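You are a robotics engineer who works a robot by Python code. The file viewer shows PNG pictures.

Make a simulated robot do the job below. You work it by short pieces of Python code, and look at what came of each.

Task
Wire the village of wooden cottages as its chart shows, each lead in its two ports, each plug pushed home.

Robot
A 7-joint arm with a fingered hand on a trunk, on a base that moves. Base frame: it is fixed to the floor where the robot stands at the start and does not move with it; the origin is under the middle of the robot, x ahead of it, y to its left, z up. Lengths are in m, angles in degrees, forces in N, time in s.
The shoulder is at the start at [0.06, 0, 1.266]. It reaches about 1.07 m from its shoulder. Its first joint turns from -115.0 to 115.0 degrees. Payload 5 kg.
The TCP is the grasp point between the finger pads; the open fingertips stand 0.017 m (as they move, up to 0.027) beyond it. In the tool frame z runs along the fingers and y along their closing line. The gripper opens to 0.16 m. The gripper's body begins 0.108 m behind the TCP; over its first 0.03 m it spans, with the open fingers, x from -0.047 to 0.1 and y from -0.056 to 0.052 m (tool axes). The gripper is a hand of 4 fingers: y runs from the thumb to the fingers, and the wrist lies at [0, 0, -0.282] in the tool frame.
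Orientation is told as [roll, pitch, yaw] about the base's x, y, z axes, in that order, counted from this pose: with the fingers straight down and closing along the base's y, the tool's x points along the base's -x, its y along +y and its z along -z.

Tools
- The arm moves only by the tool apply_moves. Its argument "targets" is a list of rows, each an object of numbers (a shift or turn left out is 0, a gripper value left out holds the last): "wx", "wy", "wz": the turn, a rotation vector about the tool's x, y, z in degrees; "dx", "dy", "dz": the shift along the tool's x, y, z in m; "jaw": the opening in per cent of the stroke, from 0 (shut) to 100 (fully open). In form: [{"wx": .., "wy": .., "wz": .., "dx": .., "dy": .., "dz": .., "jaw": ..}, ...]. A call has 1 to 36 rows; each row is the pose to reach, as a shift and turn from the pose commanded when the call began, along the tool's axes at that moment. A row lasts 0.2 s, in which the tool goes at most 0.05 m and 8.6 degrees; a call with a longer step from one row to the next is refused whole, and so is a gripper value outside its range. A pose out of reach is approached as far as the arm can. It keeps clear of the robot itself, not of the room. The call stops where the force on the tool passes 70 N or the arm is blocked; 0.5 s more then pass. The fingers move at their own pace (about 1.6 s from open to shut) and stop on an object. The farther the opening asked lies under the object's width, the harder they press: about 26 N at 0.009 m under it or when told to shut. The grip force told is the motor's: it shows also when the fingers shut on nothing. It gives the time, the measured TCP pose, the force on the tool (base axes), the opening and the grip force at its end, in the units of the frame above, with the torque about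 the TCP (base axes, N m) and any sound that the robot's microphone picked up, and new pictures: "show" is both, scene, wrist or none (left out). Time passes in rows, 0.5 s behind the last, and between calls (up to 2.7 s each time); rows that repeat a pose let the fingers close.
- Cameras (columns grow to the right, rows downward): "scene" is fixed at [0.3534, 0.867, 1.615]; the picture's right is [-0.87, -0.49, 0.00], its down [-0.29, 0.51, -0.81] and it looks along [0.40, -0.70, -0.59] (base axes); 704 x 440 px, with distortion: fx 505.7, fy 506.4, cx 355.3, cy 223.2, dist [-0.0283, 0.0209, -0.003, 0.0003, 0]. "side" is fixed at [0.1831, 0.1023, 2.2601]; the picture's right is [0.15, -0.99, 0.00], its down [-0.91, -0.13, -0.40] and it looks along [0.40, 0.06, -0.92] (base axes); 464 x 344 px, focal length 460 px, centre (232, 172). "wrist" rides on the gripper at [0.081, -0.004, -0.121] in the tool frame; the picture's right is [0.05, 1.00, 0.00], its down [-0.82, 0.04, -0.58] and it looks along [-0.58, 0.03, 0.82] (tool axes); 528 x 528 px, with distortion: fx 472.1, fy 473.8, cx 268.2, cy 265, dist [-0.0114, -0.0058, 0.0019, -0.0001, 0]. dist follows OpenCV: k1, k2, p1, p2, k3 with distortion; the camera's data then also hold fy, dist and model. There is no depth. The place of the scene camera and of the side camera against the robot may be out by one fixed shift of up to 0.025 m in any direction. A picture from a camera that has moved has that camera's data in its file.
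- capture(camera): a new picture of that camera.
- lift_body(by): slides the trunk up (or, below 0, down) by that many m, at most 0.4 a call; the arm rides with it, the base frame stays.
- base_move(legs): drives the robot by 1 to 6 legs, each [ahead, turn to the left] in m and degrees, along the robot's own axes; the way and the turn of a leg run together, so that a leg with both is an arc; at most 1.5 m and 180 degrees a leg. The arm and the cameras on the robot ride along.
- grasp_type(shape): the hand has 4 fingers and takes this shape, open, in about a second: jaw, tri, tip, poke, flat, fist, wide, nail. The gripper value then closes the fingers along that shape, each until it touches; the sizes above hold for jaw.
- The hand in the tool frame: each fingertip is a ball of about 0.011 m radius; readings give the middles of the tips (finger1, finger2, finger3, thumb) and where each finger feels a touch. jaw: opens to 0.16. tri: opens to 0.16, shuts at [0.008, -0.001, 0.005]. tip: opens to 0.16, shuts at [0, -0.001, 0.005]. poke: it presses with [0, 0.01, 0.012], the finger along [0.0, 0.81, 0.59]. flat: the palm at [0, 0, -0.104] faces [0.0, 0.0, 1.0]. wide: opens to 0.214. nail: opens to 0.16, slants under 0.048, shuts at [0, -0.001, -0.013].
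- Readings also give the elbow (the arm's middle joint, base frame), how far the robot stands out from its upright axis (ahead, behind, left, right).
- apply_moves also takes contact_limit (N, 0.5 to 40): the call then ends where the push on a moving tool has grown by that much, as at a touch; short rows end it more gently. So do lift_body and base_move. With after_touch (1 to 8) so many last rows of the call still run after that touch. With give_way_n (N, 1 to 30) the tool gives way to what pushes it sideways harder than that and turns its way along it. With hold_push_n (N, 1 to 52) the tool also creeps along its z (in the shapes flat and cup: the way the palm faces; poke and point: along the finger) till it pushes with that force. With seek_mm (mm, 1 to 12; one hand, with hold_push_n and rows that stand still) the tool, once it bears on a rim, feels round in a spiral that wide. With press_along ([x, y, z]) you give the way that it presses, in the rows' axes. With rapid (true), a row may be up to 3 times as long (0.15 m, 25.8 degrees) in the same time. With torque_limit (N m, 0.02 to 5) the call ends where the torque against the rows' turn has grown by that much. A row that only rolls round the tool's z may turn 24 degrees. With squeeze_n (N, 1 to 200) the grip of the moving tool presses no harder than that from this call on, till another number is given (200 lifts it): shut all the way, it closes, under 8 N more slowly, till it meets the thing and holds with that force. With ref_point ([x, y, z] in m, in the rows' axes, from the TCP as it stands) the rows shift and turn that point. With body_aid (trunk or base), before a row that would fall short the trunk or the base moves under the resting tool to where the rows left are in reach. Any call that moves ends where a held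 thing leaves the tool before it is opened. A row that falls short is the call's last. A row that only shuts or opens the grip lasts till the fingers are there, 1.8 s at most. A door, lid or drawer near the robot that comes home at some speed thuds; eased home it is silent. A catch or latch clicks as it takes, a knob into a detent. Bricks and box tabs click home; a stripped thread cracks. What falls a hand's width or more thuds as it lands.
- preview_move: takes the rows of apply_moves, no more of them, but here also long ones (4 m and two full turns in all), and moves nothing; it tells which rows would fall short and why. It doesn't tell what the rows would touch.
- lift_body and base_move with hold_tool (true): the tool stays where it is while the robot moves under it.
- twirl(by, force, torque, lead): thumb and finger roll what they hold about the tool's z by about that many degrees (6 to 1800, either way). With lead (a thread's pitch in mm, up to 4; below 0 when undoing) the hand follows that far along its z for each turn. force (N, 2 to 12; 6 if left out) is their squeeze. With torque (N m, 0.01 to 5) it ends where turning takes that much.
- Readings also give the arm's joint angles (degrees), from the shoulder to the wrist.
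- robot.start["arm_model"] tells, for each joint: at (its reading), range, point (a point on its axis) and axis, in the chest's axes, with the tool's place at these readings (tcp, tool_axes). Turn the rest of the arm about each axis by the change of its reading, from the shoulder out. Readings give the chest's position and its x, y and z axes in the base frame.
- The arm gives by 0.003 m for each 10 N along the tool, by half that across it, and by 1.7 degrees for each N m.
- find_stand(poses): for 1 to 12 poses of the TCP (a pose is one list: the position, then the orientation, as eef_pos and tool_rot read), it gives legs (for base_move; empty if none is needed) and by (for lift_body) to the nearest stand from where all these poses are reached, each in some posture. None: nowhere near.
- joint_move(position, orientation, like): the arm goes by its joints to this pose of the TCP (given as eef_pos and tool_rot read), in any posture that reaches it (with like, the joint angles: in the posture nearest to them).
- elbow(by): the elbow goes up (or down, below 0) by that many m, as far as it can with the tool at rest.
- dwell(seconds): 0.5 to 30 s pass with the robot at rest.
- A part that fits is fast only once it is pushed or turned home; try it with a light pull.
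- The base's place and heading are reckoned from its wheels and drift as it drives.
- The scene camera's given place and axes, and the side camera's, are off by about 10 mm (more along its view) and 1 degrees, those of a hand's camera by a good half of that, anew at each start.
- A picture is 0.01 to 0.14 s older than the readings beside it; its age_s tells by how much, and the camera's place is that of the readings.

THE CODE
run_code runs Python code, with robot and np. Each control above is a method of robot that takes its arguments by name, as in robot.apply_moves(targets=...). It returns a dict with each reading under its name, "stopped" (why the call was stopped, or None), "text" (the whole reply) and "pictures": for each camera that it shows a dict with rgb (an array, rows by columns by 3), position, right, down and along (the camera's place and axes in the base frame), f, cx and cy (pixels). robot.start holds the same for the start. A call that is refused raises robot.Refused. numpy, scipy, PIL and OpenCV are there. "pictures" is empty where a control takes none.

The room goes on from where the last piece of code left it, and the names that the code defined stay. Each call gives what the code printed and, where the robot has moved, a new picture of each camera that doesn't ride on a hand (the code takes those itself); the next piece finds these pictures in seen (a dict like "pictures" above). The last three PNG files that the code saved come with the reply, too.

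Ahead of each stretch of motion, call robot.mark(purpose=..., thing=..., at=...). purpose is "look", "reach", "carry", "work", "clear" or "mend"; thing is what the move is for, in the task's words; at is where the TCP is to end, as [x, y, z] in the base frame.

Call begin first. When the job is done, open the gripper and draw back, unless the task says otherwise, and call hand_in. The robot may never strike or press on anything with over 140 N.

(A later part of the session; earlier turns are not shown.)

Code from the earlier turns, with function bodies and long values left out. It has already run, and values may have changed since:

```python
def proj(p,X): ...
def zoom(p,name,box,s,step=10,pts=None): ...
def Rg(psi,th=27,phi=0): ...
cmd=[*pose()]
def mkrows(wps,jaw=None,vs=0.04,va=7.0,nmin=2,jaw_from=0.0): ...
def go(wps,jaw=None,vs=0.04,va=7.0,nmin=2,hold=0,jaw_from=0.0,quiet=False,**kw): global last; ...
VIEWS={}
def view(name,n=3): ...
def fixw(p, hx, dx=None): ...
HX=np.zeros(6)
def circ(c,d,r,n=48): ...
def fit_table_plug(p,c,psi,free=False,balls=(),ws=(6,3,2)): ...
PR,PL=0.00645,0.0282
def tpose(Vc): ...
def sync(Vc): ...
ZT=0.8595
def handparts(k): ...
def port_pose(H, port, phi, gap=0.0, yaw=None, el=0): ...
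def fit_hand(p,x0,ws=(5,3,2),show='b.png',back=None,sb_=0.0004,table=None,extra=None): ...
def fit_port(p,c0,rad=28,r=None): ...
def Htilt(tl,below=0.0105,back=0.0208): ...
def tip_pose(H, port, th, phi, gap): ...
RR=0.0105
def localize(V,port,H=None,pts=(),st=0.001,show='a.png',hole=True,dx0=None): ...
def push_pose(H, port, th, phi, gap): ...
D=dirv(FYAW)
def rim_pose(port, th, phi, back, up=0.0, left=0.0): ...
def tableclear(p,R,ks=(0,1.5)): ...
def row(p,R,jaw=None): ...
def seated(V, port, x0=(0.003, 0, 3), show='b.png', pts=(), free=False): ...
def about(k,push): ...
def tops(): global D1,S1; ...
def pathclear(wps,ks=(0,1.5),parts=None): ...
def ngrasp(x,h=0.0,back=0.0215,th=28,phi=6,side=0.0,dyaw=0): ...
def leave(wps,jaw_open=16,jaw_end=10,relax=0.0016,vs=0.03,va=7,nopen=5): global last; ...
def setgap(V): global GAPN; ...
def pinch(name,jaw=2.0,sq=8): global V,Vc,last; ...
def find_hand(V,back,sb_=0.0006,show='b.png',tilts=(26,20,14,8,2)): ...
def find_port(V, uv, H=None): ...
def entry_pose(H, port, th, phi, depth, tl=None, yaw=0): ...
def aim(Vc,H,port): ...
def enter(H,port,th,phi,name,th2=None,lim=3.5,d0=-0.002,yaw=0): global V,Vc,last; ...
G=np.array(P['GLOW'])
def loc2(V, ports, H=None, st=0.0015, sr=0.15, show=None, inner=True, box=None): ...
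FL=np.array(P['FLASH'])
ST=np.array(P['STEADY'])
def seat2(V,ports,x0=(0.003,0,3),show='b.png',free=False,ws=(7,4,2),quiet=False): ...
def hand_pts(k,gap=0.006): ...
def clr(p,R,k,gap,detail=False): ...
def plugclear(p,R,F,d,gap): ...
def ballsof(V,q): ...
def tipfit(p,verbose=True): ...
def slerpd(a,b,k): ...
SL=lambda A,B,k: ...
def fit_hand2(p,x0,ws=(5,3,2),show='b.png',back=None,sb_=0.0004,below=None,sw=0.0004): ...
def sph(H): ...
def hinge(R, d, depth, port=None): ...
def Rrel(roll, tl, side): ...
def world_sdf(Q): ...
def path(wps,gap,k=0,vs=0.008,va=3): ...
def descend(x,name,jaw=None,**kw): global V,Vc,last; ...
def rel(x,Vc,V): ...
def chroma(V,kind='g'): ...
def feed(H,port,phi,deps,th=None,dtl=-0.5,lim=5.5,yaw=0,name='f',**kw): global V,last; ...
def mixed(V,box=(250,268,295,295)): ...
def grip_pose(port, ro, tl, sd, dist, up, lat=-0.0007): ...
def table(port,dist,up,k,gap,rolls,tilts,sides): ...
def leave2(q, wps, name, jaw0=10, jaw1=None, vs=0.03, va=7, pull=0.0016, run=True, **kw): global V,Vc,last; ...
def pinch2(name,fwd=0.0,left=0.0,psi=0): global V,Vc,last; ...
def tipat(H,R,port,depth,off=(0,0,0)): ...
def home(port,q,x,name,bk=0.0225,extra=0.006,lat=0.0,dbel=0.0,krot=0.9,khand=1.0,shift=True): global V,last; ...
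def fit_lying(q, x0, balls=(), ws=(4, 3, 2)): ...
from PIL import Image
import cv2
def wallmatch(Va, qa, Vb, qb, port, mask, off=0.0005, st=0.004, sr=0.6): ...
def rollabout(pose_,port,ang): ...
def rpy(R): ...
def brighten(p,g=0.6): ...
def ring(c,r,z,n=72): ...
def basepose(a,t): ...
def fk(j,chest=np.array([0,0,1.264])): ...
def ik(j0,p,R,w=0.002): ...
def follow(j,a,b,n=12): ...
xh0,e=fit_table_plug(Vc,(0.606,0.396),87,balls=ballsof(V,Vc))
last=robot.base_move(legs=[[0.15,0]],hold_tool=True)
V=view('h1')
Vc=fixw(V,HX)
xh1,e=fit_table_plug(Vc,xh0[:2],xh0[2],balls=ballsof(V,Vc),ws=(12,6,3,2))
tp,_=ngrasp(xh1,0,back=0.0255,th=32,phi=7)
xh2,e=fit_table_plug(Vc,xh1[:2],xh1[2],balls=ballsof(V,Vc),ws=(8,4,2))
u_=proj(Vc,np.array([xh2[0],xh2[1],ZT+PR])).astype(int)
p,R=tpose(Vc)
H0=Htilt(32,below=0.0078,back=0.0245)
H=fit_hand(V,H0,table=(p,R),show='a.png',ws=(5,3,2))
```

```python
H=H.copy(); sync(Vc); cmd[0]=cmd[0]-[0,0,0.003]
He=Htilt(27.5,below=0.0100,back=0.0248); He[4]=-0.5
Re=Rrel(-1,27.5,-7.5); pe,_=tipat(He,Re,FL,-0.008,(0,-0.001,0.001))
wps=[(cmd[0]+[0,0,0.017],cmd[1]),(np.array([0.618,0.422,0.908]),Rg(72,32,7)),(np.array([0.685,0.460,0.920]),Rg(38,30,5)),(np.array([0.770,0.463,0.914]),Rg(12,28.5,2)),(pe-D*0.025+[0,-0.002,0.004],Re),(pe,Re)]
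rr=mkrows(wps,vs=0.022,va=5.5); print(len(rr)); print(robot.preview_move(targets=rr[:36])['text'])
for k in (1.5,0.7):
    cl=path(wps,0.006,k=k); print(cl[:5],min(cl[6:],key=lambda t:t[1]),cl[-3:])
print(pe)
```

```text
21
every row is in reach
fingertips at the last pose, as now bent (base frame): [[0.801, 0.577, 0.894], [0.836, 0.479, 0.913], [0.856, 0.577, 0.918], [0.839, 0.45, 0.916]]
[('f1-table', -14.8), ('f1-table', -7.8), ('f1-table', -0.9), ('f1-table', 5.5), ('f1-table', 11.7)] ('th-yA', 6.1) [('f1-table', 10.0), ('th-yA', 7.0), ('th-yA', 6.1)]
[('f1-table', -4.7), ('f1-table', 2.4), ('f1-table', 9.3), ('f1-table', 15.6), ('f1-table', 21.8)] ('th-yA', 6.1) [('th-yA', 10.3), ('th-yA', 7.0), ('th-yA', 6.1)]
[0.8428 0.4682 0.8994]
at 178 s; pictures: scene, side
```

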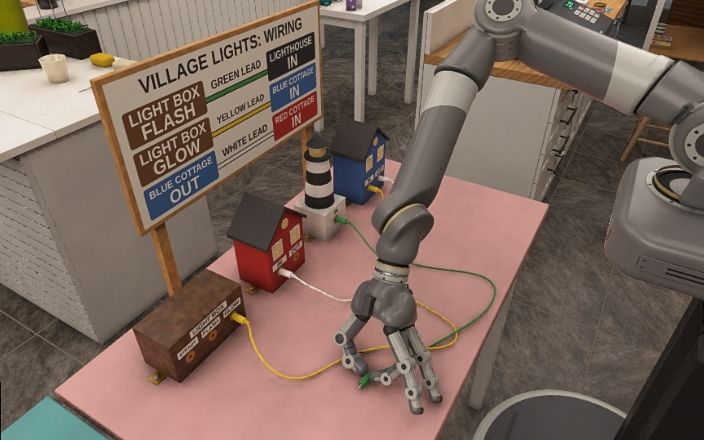

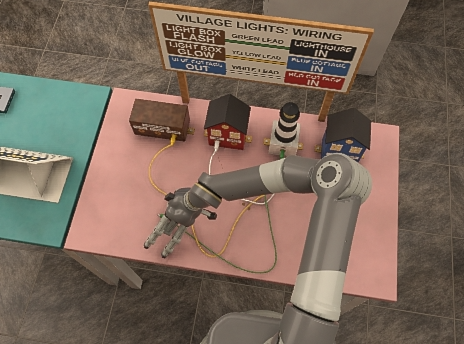

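```python
robot.mark(purpose="carry",thing="green lead's second plug, to light box FLASH",at=[float(v) for v in pe.round(3)])
go(wps,vs=0.022,va=5.5)
V=view('h4'); Image.fromarray(V['rgb']).save('c.png')
H=fit_hand2(mixed(V),He,back=0.0248,show='a.png')
Vc=fixw(V,HX); print(proj(Vc,np.array([FL,G,ST])))
```

```text
21 rows time_s: 182.5
eef_pos: [0.8428, 0.4666, 0.9022]
tool_rot: [-0.9, -27.8, 7.1]
wrist_force: [-0.3, 0.9, -1.0]
wrist_torque: [-0.04, 0.0, 0.04]
opening: 0.0037
finger_force: 9.2
shape: nail
fingertips: [[0.0305, 0.094, 0.0055], [-0.0002, 0.0139, -0.0118], [-0.03, 0.0959, 0.005], [-0.0006, -0.0156, -0.0141]]
touch: [-, [-0.0011, 0.0052, -0.0027], -, [0.001, -0.0069, -0.0031]]
joint angles: [-51.2, 65.5, -15.4, 69.4, -17.6, 29.1, -48.4]
elbow: [0.4516, 0.279, 1.3893]
joints allow a turn about the tool's z of: [270.0, -150.0]
trunk travel left (down, up): [-0.873, 0.117]
robot x, y, heading: [0.1507, -0.005, 0.2]
stands out: [0.725, 0.302, 0.58, 0.345]
chest position: [0.1527, -0.0001, 1.2642]
chest axes: [[1.0, 0.0008, 0.0], [-0.0008, 1.0, -0.0003], [0.0, 0.0003, 1.0]]
err mm [-0.047  -1.6499  2.7592]
held [-0.0175 -0.0012  0.0072 27.796  -1.4469] dr -0.01 n 19 9 rms 0.72 back 24.8 below 9.5
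[[268.0038 275.7886]
 [110.4586 257.1477]
 [411.684  292.9421]]
at 182 s; pictures: scene, side, c.png, a.png
```

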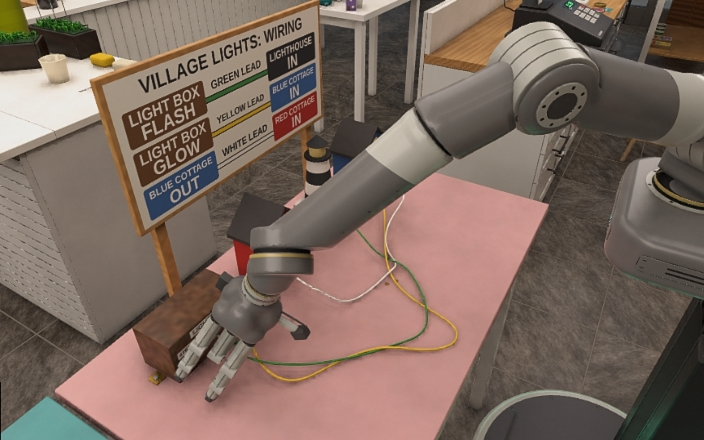

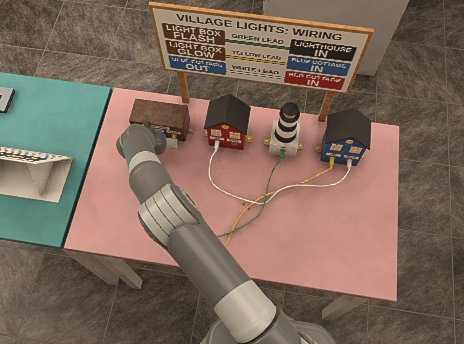

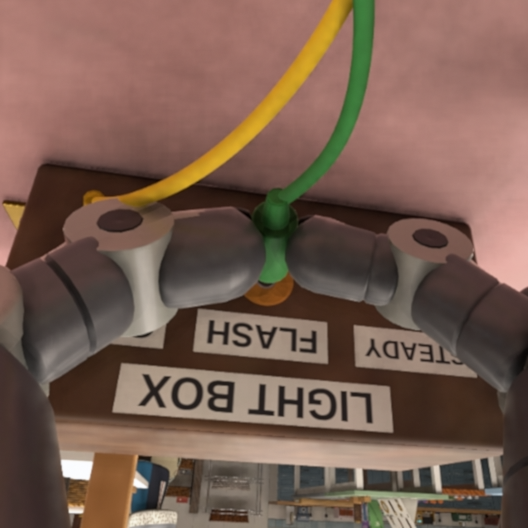

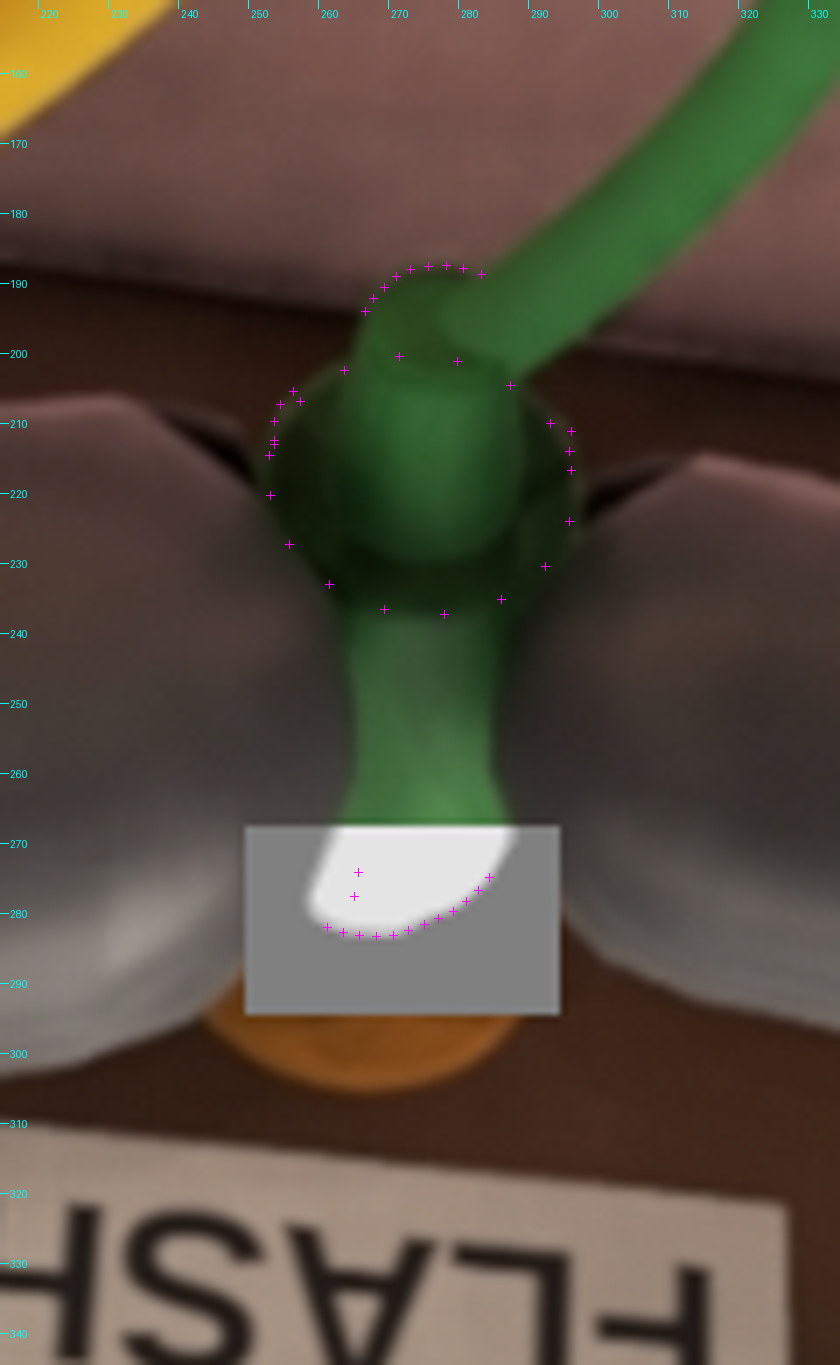

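```python
names=[n for n,v in VIEWS.items() if abs(v['tcp'][1]-0.42)<0.04 and v['tcp'][0]>0.8 and n!='h4']
print([(n,VIEWS[n]['tcp'].round(3).tolist()) for n in names])
from PIL import ImageDraw
sel=names[:12]; W=Image.new('RGB',(4*400,3*400))
for i,n in enumerate(sel):
    im=Image.fromarray(VIEWS[n]['rgb']).resize((400,400)); ImageDraw.Draw(im).text((5,5),n,fill=(255,255,0)); W.paste(im,((i%4)*400,(i//4)*400))
W.save('a.png')
q=loc2(V,[FL],H,st=0.004,show='b.png'); aim(q,H,FL)
```

```text
[('preGLOW', [0.84, 0.42, 0.892]), ('nearGLOW', [0.845, 0.42, 0.897]), ('inGLOW', [0.853, 0.412, 0.902]), ('a0', [0.853, 0.412, 0.902]), ('a1', [0.851, 0.419, 0.888]), ('a2', [0.855, 0.422, 0.864]), ('a3', [0.854, 0.421, 0.865]), ('a4', [0.842, 0.422, 0.88]), ('a5', [0.846, 0.417, 0.901]), ('a6', [0.86, 0.418, 0.901]), ('a7', [0.861, 0.417, 0.901]), ('a8', [0.861, 0.417, 0.901]), ('a9', [0.848, 0.424, 0.888]), ('a10', [0.863, 0.428, 0.874]), ('a11', [0.864, 0.428, 0.874]), ('a12', [0.857, 0.427, 0.883]), ('a13', [0.855, 0.425, 0.883]), ('a14', [0.856, 0.42, 0.878]), ('a15', [0.858, 0.421, 0.878]), ('a16', [0.859, 0.422, 0.887]), ('a17', [0.861, 0.426, 0.891]), ('a18', [0.867, 0.425, 0.89]), ('a19', [0.866, 0.423, 0.89])]
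view shift mm [-1.37  0.81 -0.5 ] [0. 0. 0.] n [24] rms 0.1
pin tip - port (in, left, up) mm [-9.4  -1.43  4.25] yaw off 6.1 elev 0.1
at 182 s; pictures: a.png, b.png
```

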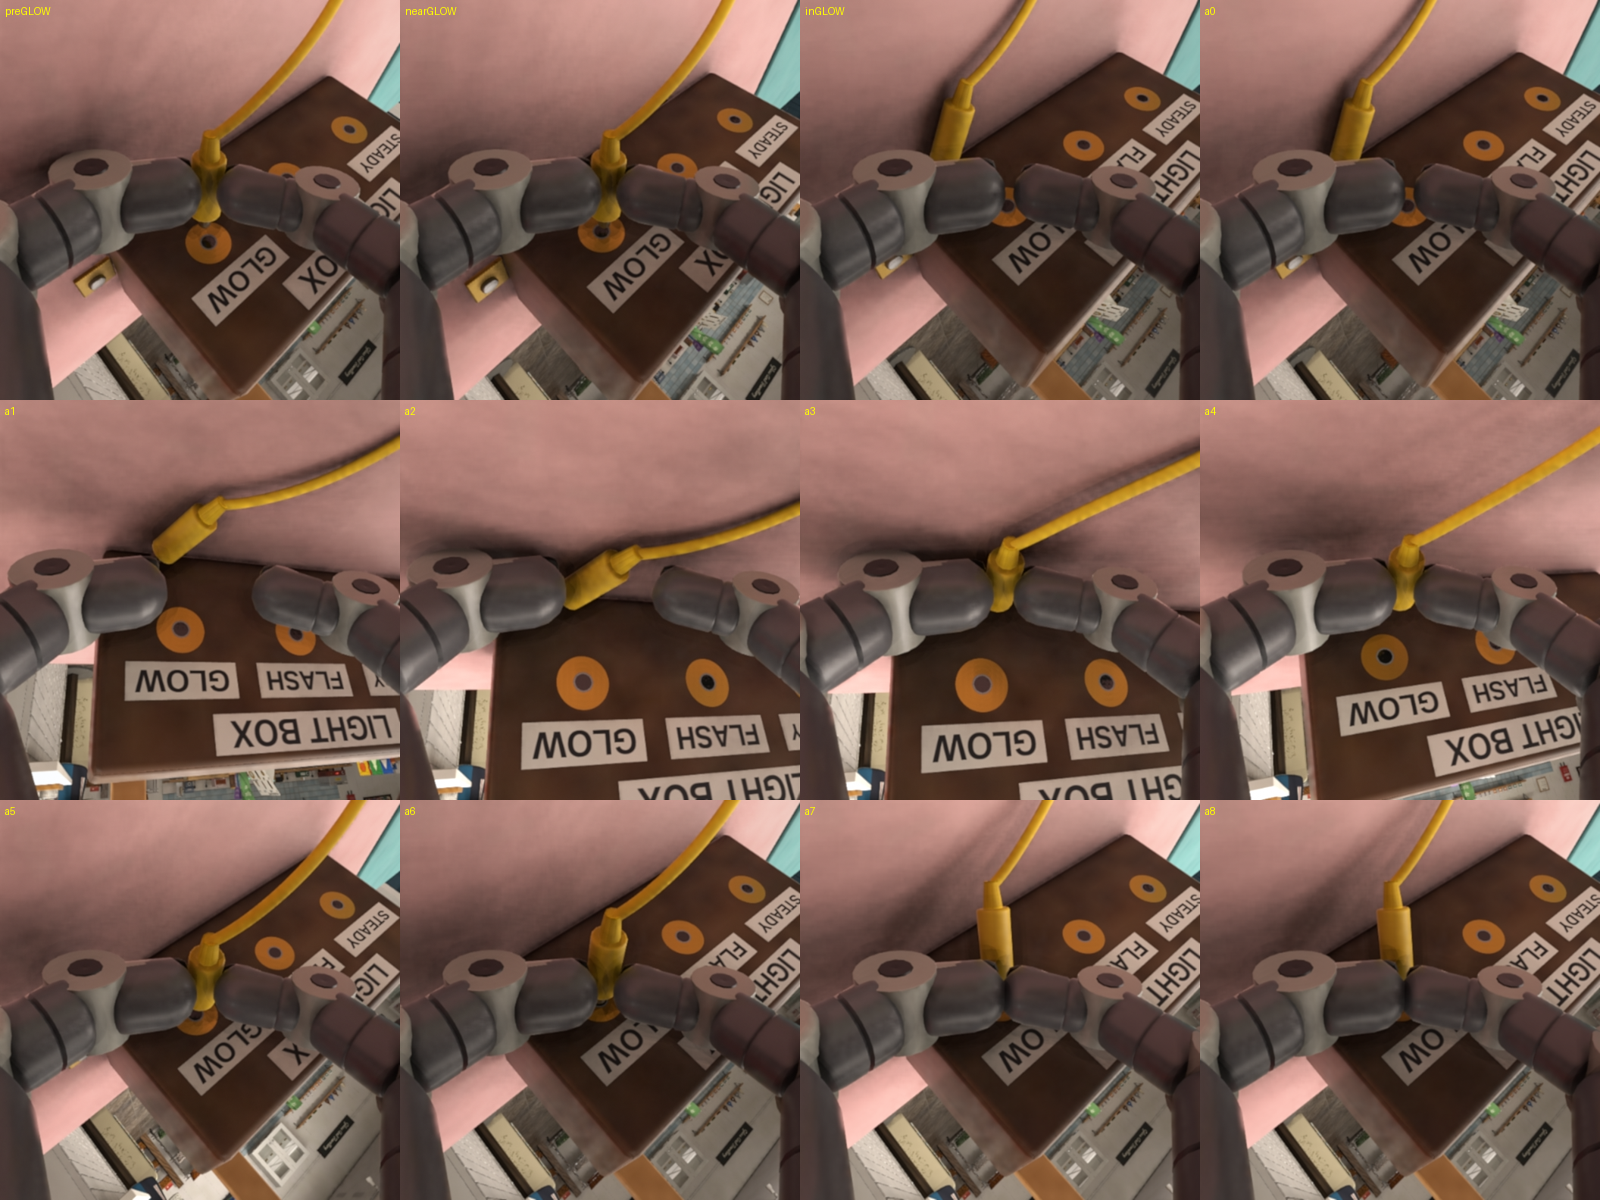

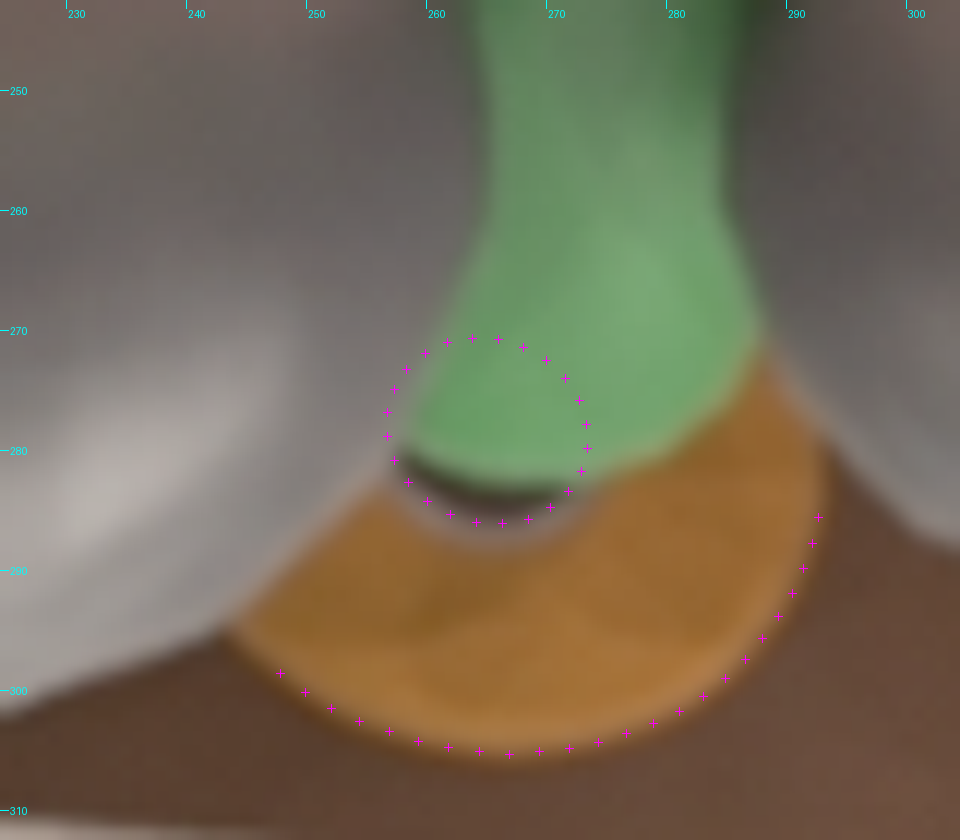

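```python
qa1=loc2(VIEWS['a1'],[G,FL],None,st=0.003); qa2=loc2(VIEWS['a2'],[G,FL],None,st=0.003)
def poly(*ps):
    m=np.zeros((528,528),np.uint8)
    for p_ in ps: cv2.fillPoly(m,[np.array(p_,np.int32)],1)
    return m>0
mA1=poly([(333,342),(460,342),(472,398),(338,398)],[(276,408),(500,404),(512,460),(280,474)])
mA2=poly([(346,412),(482,408),(494,472),(350,482)],[(286,498),(490,484),(498,524),(288,524)])
def ringerr(q,port=FL):
    q2=loc2q(V,q,port); return q2
for off in (0,0.0005,0.001,0.0015):
    for Va,qa,mm in ((VIEWS['a1'],qa1,mA1),(VIEWS['a2'],qa2,mA2)):
        qq=wallmatch(Va,qa,V,q,FL,mm,off=off); aim(qq,H,FL); print('   off',off,'ring px diff',(proj(qq,circ(FL,D,RR,8))-proj(q,circ(FL,D,RR,8))).mean(0).round(2))
```

```text
view shift mm [ 0.43  2.16 -0.89] [ 0.07  0.03 -0.09] n [67, 31] rms 0.14
view shift mm [ 1.05  0.99 -0.73] [ 0.07  0.01 -0.06] n [72, 72] rms 0.14
wall match shift mm [ 0.56  0.29 -0.22] [-0.    0.1  -0.09] n 6665 rms 0.39
pin tip - port (in, left, up) mm [-8.84 -1.12  4.04] yaw off 6.0 elev -0.0
   off 0 ring px diff [-0.58 -0.18]
wall match shift mm [ 0.46  0.24 -0.16] [ 0.03  0.34 -0.14] n 4699 rms 0.46
pin tip - port (in, left, up) mm [-8.92 -1.16  4.14] yaw off 5.9 elev -0.2
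   off 0 ring px diff [-0.47 -0.22]
wall match shift mm [ 0.5   0.54 -0.16] [-0.    0.1  -0.09] n 6665 rms 0.39
pin tip - port (in, left, up) mm [-8.9  -0.87  4.1 ] yaw off 6.0 elev -0.0
   off 0.0005 ring px diff [-1.27 -0.34]
wall match shift mm [ 0.39  0.49 -0.01] [ 0.03  0.34 -0.14] n 4699 rms 0.46
pin tip - port (in, left, up) mm [-8.99 -0.91  4.29] yaw off 5.9 elev -0.2
   off 0.0005 ring px diff [-1.16 -0.59]
wall match shift mm [ 0.45  0.79 -0.11] [-0.    0.1  -0.09] n 6665 rms 0.39
pin tip - port (in, left, up) mm [-8.96 -0.62  4.16] yaw off 6.0 elev -0.0
   off 0.001 ring px diff [-1.97 -0.5 ]
wall match shift mm [0.32 0.74 0.14] [ 0.03  0.34 -0.14] n 4699 rms 0.46
pin tip - port (in, left, up) mm [-9.06 -0.66  4.44] yaw off 5.9 elev -0.2
   off 0.001 ring px diff [-1.86 -0.96]
wall match shift mm [ 0.39  1.04 -0.05] [-0.    0.1  -0.09] n 6665 rms 0.39
pin tip - port (in, left, up) mm [-9.02 -0.37  4.21] yaw off 6.0 elev -0.0
   off 0.0015 ring px diff [-2.66 -0.65]
wall match shift mm [0.26 1.   0.29] [ 0.03  0.34 -0.14] n 4699 rms 0.46
pin tip - port (in, left, up) mm [-9.13 -0.41  4.59] yaw off 5.9 elev -0.2
   off 0.0015 ring px diff [-2.55 -1.32]
at 182 s; pictures: none, as the robot has not moved
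```

```python
qh4=wallmatch(VIEWS['a1'],qa1,V,q,FL,mA1,off=-0.0003); aim(qh4,H,FL)
mH=poly([(192,304),(240,307),(300,316),(334,318),(334,368),(188,358)],[(112,360),(396,380),(398,438),(108,418)],[(350,324),(385,327),(440,350),(470,380),(350,372)])
print(last['fingertips'])
for sd in (-7,-8,-9):
    for ro in (-4,-2,0):
        pp=tipat(H,Rrel(ro,27.5,sd),FL,0.0043); print(sd,ro,clr(*pp,1.5,0.005,True)[:3],clr(*pp,0,0.013,True)[:1])
```

```text
wall match shift mm [ 0.59  0.14 -0.26] [-0.    0.1  -0.09] n 6665 rms 0.39
pin tip - port (in, left, up) mm [-8.8  -1.26  4.01] yaw off 6.0 elev -0.0
[[0.0305, 0.094, 0.0055], [-0.0002, 0.0139, -0.0118], [-0.03, 0.0959, 0.005], [-0.0006, -0.0156, -0.0141]]
-7 -4 [('f3-box', -1.1), ('f1-table', 2.5), ('th-yA', 5.9)] [('th-yA', 4.1)]
-7 -2 [('f3-box', -1.2), ('th-yA', 4.3), ('f1-table', 5.6)] [('th-yA', 2.4)]
-7 0 [('f3-box', -1.4), ('th-yA', 2.7), ('f1-table', 8.8)] [('th-yA', 0.7)]
-8 -4 [('f3-box', -0.1), ('f1-table', 2.6), ('th-yA', 5.6)] [('th-yA', 3.9)]
-8 -2 [('f3-box', -0.2), ('th-yA', 4.0), ('f1-table', 5.7)] [('th-yA', 2.1)]
-8 0 [('f3-box', -0.3), ('th-yA', 2.4), ('f1-table', 8.8)] [('th-yA', 0.4)]
-9 -4 [('f3-box', 1.0), ('f1-table', 2.7), ('th-yA', 5.3)] [('th-yA', 3.7)]
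-9 -2 [('f3-box', 1.0), ('th-yA', 3.7), ('f1-table', 5.7)] [('th-yA', 1.9)]
-9 0 [('f3-box', 0.8), ('th-yA', 2.1), ('f1-table', 8.8)] [('th-yA', 0.2)]
at 182 s; pictures: none, as the robot has not moved
```

```python
sync(qh4); Re=Rrel(-3,27.2,-8.3)
pe,_=tipat(H,Re,FL,-0.0024)
robot.mark(purpose="carry",thing="green lead's second plug, to light box FLASH",at=[float(v) for v in pe.round(3)])
go([(pe,Re)],vs=0.004,va=2.5,nmin=3)
def locF(V,H,show=None):
    q=loc2(V,[FL],H,st=0.004,show=show); q2=wallmatch(VIEWS['h4'],qh4,V,q,FL,mH,off=-0.0003)
    print('ring px diff',(proj(q2,circ(FL,D,RR,8))-proj(q,circ(FL,D,RR,8))).mean(0).round(2)); return q2
V=view('h5'); H=fit_hand2(mixed(V),H,back=0.0248,show='a.png'); q=locF(V,H,'b.png'); aim(q,H,FL); Image.fromarray(V['rgb']).save('c.png')
```

```text
3 rows time_s: 183.4
eef_pos: [0.8495, 0.4679, 0.8993]
tool_rot: [-2.9, -26.7, 8.8]
wrist_force: [-0.5, -0.6, -0.3]
wrist_torque: [-0.01, 0.0, 0.01]
opening: 0.0037
finger_force: 8.9
shape: nail
fingertips: [[0.0305, 0.094, 0.0055], [-0.0002, 0.0139, -0.0118], [-0.03, 0.0959, 0.005], [-0.0006, -0.0156, -0.0141]]
touch: [-, [-0.001, 0.0047, -0.0019], -, [0.0011, -0.0065, -0.0036]]
joint angles: [-50.2, 67.3, -14.7, 65.4, -18.8, 33.3, -51.6]
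elbow: [0.457, 0.2771, 1.3768]
joints allow a turn about the tool's z of: [270.0, -140.0]
trunk travel left (down, up): [-0.873, 0.117]
robot x, y, heading: [0.1507, -0.005, 0.2]
stands out: [0.731, 0.302, 0.582, 0.345]
chest position: [0.1529, 0.0001, 1.2642]
chest axes: [[1.0, 0.0007, -0.0001], [-0.0007, 1.0, -0.0004], [0.0001, 0.0004, 1.0]]
err mm [ 1.0079 -1.2937  0.9922]
held [-0.0176 -0.0014  0.007  27.5196 -1.4221] dr 0.00 n 20 9 rms 0.56 back 24.8 below 9.5
view shift mm [-1.09  0.23 -0.19] [0. 0. 0.] n [23] rms 0.15
wall match shift mm [ 0.07  0.1  -0.1 ] [-0.15  0.17 -0.16] n 8937 rms 0.57
ring px diff [-0.28  0.14]
pin tip - port (in, left, up) mm [-1.6   0.42  1.06] yaw off 6.8 elev -0.8
at 183 s; pictures: scene, side, a.png, b.png, c.png
```

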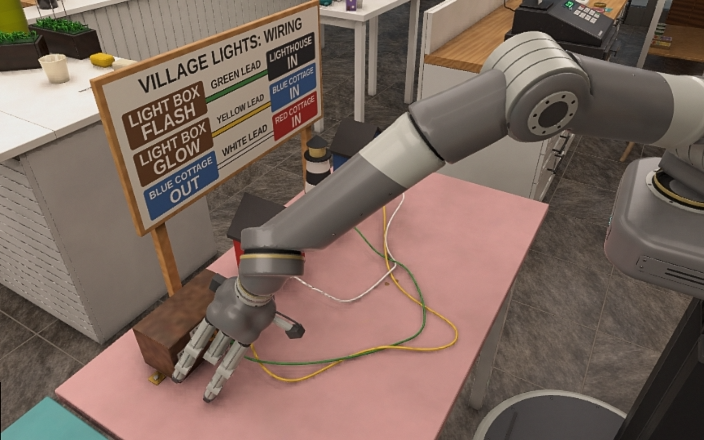

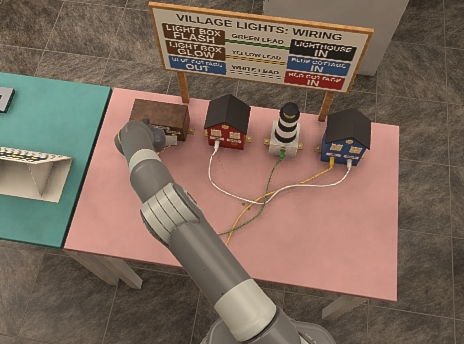

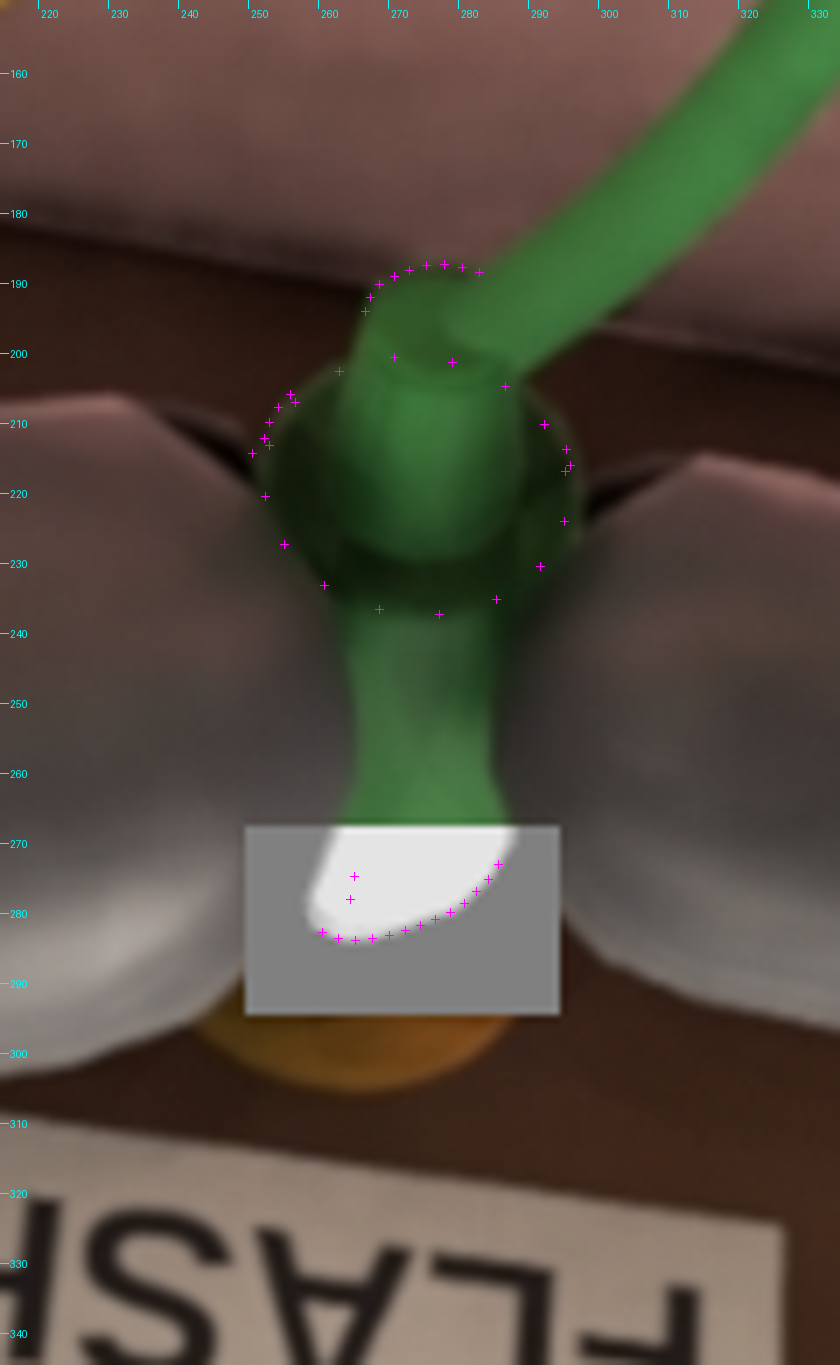

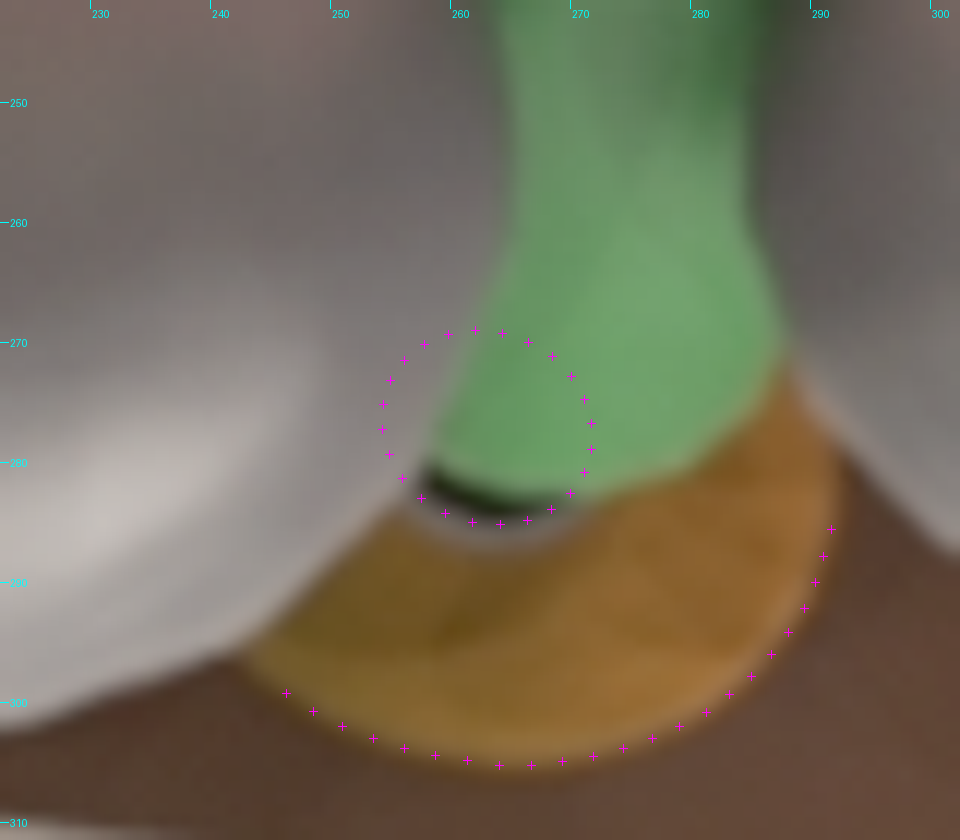

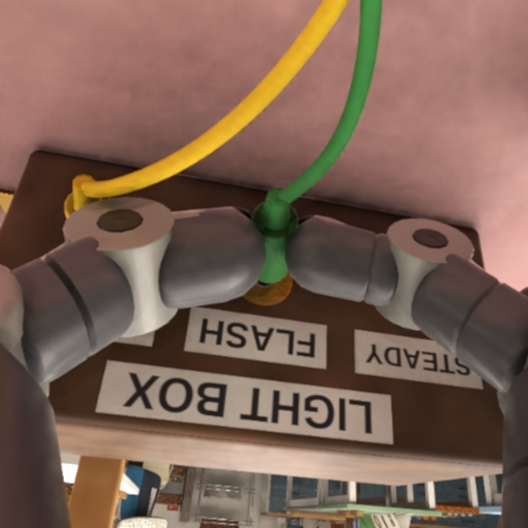

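```python
def mixed2(V,box=(250,268,295,295)):
    q=dict(V); im=V['rgb'].astype(float); g=np.clip(im[...,1]-im[...,0]*0.62,0,200)
    c=np.repeat(np.clip(100+g*2.2,0,255)[...,None],3,2).astype(np.uint8); o=V['rgb'].copy(); o[box[1]:box[3],box[0]:box[2]]=c[box[1]:box[3],box[0]:box[2]]; q['rgb']=o; return q
Hr=fit_hand2(V,H,back=0.0248,show='a.png'); aim(q,Hr,FL)
Hm=fit_hand2(mixed2(V),H,back=0.0248,show='b.png'); aim(q,Hm,FL)
```

```text
held [-0.0174 -0.0007  0.0072 27.9461 -0.4775] dr 0.05 n 20 9 rms 0.57 back 24.8 below 9.5
pin tip - port (in, left, up) mm [-1.82  1.26  0.69] yaw off 7.7 elev -1.3
held [-0.0174 -0.0008  0.0072 27.9772 -0.5922] dr 0.09 n 20 9 rms 0.5 back 24.7 below 9.5
pin tip - port (in, left, up) mm [-1.83  1.12  0.72] yaw off 7.6 elev -1.3
at 183 s; pictures: a.png, b.png
```

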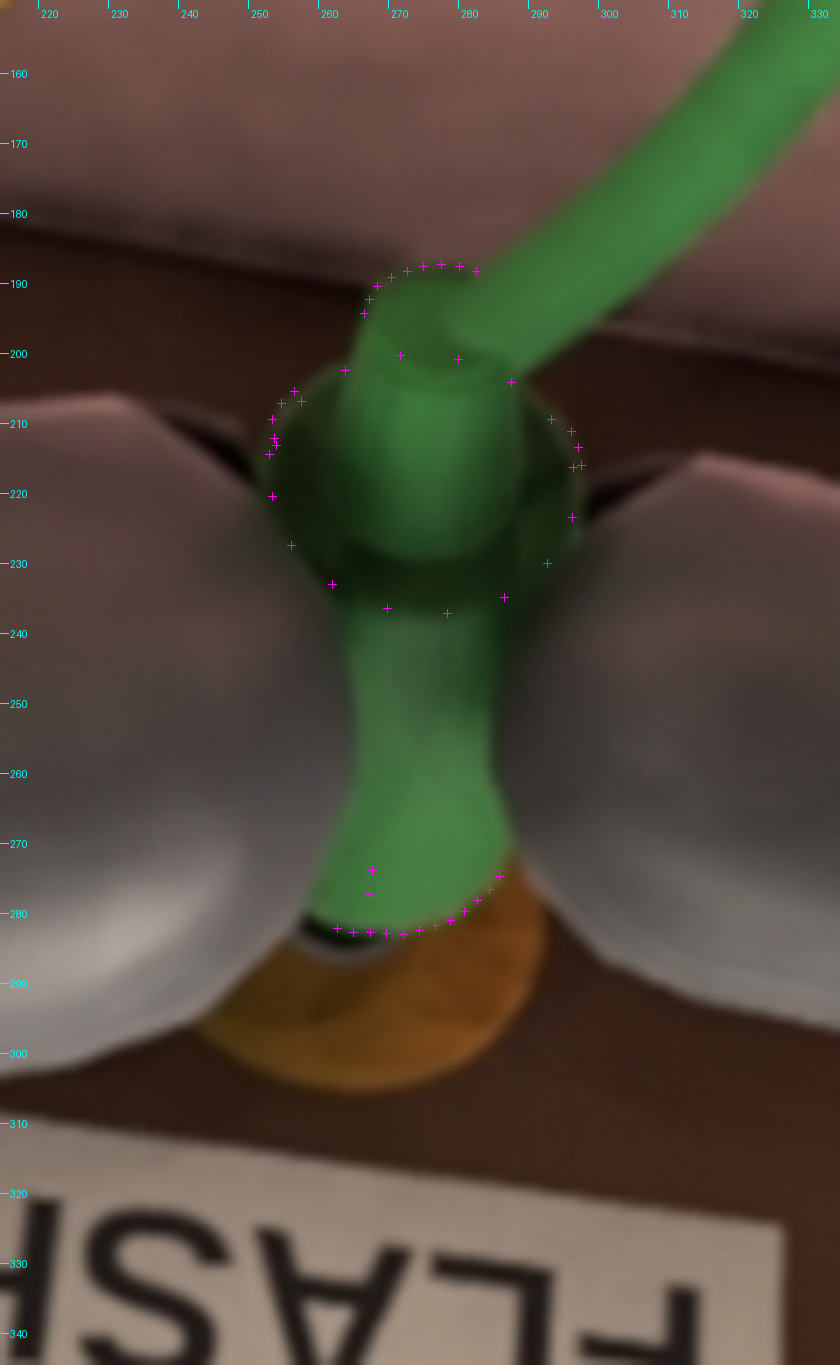

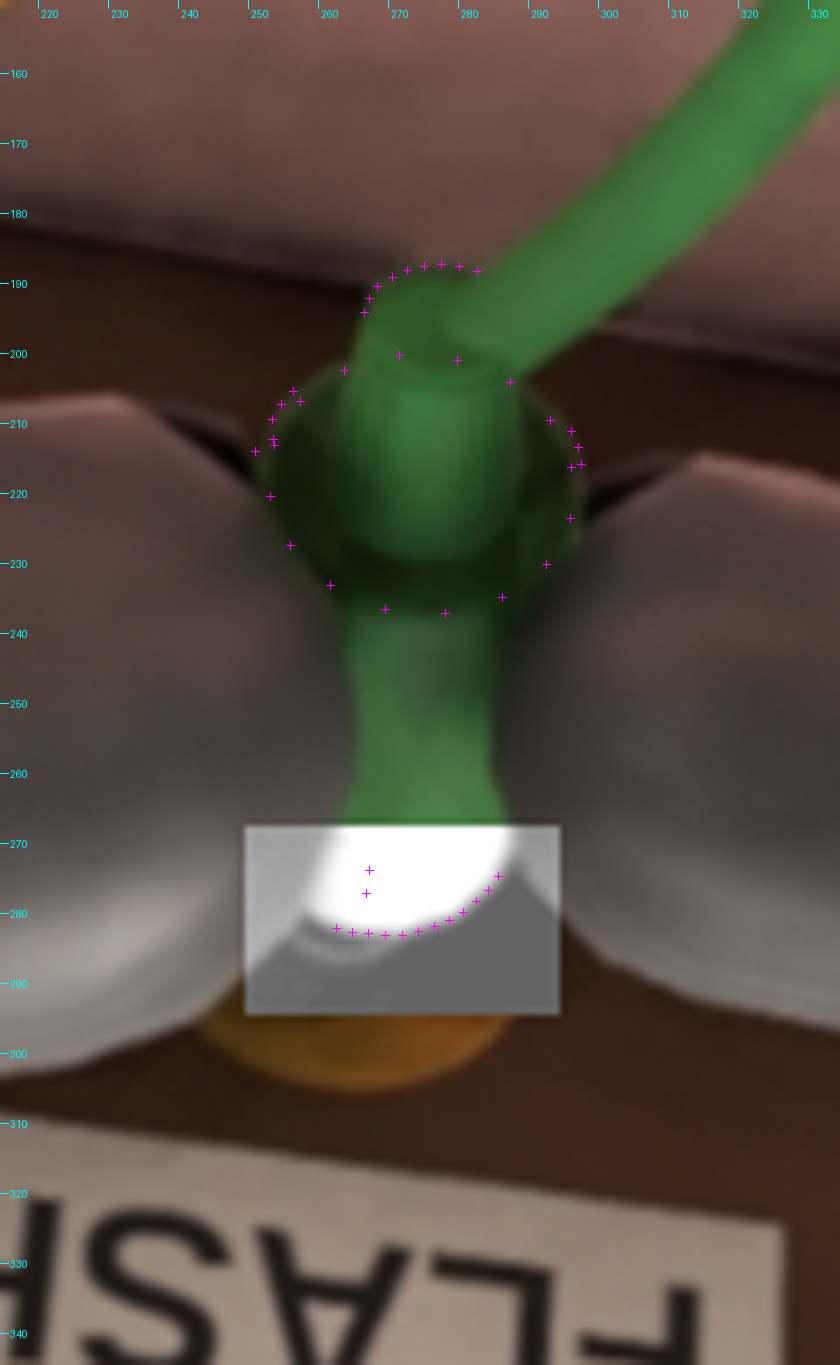

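```python
H=0.75*Hm+0.25*H; sync(q); Re=Rrel(-3,27.2,-7.7)
ps=[tipat(H,Re,FL,-0.0013,(0,0,0.0002)),tipat(H,Re,FL,0.0005),tipat(H,Re,FL,0.0025,(0,0,0.0002)),tipat(H,Re,FL,0.0038,(0,0,0.0005))]
robot.mark(purpose="work",thing="green lead's second plug into light box FLASH",at=[float(v) for v in ps[-1][0].round(3)])
rows=[row(*a) for a in ps]; rows+=[rows[-1]]
last=robot.apply_moves(targets=rows,contact_limit=8); print(last['text']); cmd[:]=ps[-1]
V=view('h6'); H6=fit_hand2(mixed2(V),H,back=0.0248,show='a.png'); q=locF(V,H6,'b.png'); aim(q,H6,FL); print((cmd[0]-tpose(q)[0])*1000, clr(*tpose(q),1.5,0.005,True))
```

```text
time_s: 184.9
eef_pos: [0.8543, 0.4662, 0.8986]
tool_rot: [-3.5, -26.9, 8.6]
wrist_force: [-2.9, 0.0, -1.4]
wrist_torque: [-0.01, 0.03, 0.01]
opening: 0.0029
finger_force: 20.0
shape: nail
fingertips: [[0.0299, 0.0955, 0.0041], [-0.0002, 0.0139, -0.0118], [-0.03, 0.0959, 0.005], [0.0002, -0.0168, -0.0131]]
touch: [-, [-0.0011, 0.0049, -0.0015], -, [0.0004, -0.0068, -0.0021]]
joint angles: [-50.2, 68.2, -15.1, 63.9, -19.1, 34.5, -51.5]
elbow: [0.4585, 0.2784, 1.3729]
joints allow a turn about the tool's z of: [270.0, -140.0]
trunk travel left (down, up): [-0.873, 0.117]
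robot x, y, heading: [0.1507, -0.005, 0.2]
stands out: [0.736, 0.302, 0.58, 0.345]
chest position: [0.1526, -0.0002, 1.2642]
chest axes: [[1.0, 0.0008, 0.0001], [-0.0008, 1.0, -0.0002], [-0.0001, 0.0002, 1.0]]
held [-0.0178 -0.0006  0.0072 25.8712 -0.2242] dr 0.07 n 19 9 rms 0.53 back 24.8 below 10.2
view shift mm [-1.22  1.62  0.94] [-0. -0.  0.] n [23] rms 0.13
wall match shift mm [ 0.62  0.16 -0.34] [-0.1   0.14 -0.12] n 8937 rms 0.56
ring px diff [-0.22  0.02]
pin tip - port (in, left, up) mm [ 2.65  0.17 -0.61] yaw off 7.5 elev 0.8
[1.4259 0.6697 1.4096] [('f3-box', 0.2), ('f1-table', 3.2), ('th-yA', 4.1), ('th-box', 15.9)]
at 185 s; pictures: scene, side, a.png, b.png
```

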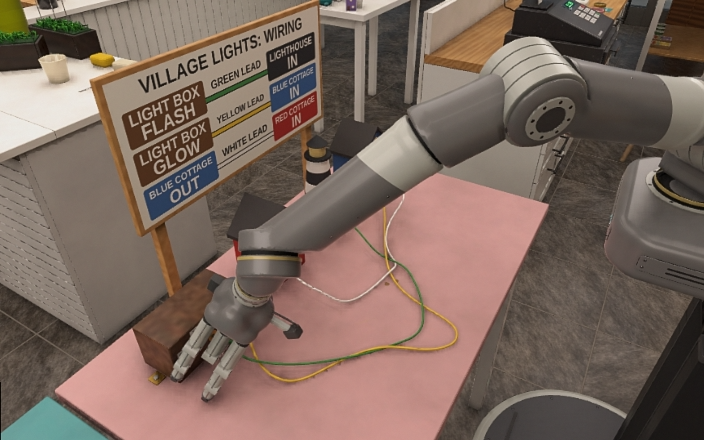

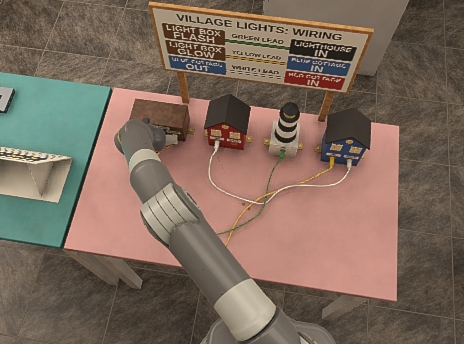

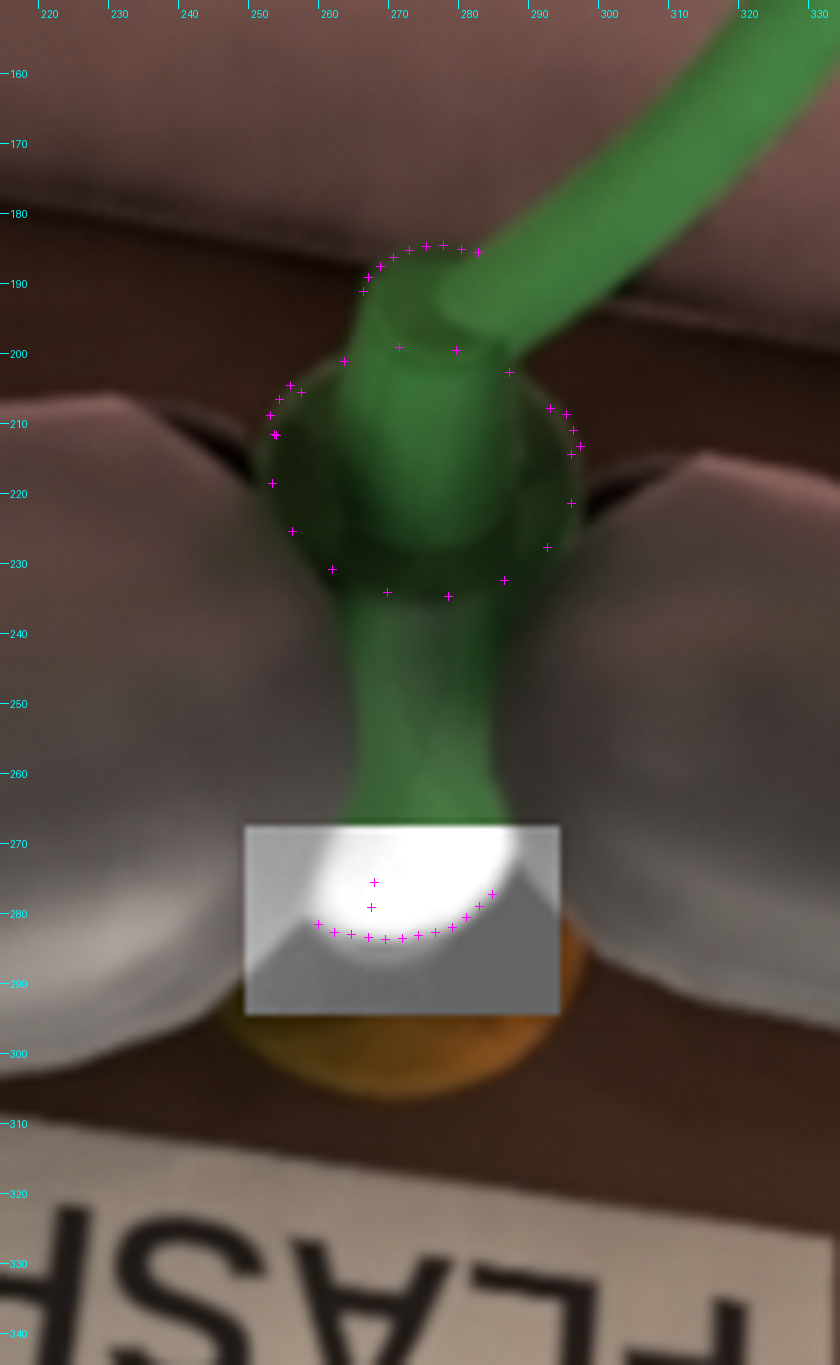

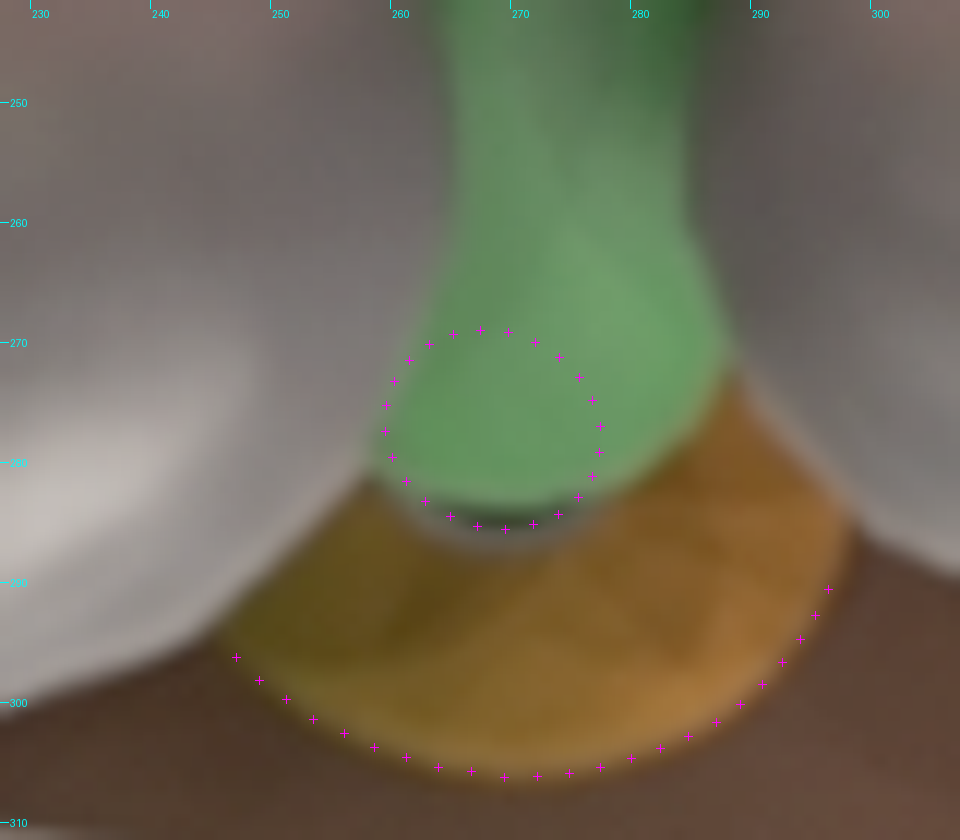

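```python
c0=cmd[0].copy(); ps=[(c0+D*s_+[0,l_,u_],Re) for s_,l_,u_ in((0.0010,0.0003,0.0008),(0.0026,0.0006,0.0012),(0.004,0.0009,0.0014))]
rows=[row(*a) for a in ps]; rows+=[rows[-1]]
last=robot.apply_moves(targets=rows,contact_limit=10); print(last['text']); cmd[:]=ps[-1]
V=view('h7'); H7=fit_hand2(mixed2(V),H6,back=0.0248,show='a.png'); q=locF(V,H7,'b.png'); aim(q,H7,FL); print((cmd[0]-tpose(q)[0])*1000, clr(*tpose(q),1.5,0.005,True))
qs,x,Hs=seat2(V,[FL],(0.004,7,0),show='c.png')
```

```text
time_s: 185.9
eef_pos: [0.8556, 0.4679, 0.8996]
tool_rot: [-3.5, -26.7, 8.5]
wrist_force: [-8.0, -1.8, 0.6]
wrist_torque: [0.0, 0.0, -0.04]
opening: 0.0025
finger_force: 19.9
shape: nail
fingertips: [[0.0299, 0.0955, 0.0041], [-0.0003, 0.0116, -0.0106], [-0.03, 0.0959, 0.005], [0.0002, -0.0168, -0.0131]]
touch: [-, [0.0014, 0.0051, -0.0023], -, [-0.0005, -0.0076, -0.0001]]
joint angles: [-49.9, 68.5, -14.9, 63.0, -19.2, 35.3, -52.0]
elbow: [0.4617, 0.281, 1.3715]
joints allow a turn about the tool's z of: [270.0, -140.0]
trunk travel left (down, up): [-0.873, 0.117]
robot x, y, heading: [0.1507, -0.005, 0.3]
stands out: [0.739, 0.302, 0.581, 0.345]
chest position: [0.1518, 0.0006, 1.2637]
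chest axes: [[1.0, 0.0009, 0.0005], [-0.0009, 1.0, -0.0001], [-0.0005, 0.0001, 1.0]]
held [-0.017  -0.001   0.0079 28.0162 -0.4834] dr 0.11 n 17 9 rms 0.59 back 24.7 below 10.3
view shift mm [-0.65  0.45 -1.02] [0. 0. 0.] n [20] rms 0.18
wall match shift mm [-0.05  0.09 -0.11] [-0.13  0.23 -0.09] n 8937 rms 0.83
ring px diff [-0.31  0.32]
pin tip - port (in, left, up) mm [ 4.31  0.19 -0.72] yaw off 7.1 elev -1.4
[3.4152 0.8895 1.5436] [('f3-box', -1.0), ('f1-table', 4.6), ('th-yA', 5.3), ('th-box', 13.9)]
view shift mm [-0.52  0.47 -1.08] [-0. -0.  0.] n [20] rms 0.18
pin in mm 3.46 yaw 7.2 elev -1.4 off [0. 0.] n 16 10 rms 0.59 pads at [-28.9  -2.9  10.3] gap 5.2 | in hand tilt 28.2 side -0.4 back 23.7 below 9.6
at 186 s; pictures: scene, side, a.png, b.png, c.png
```

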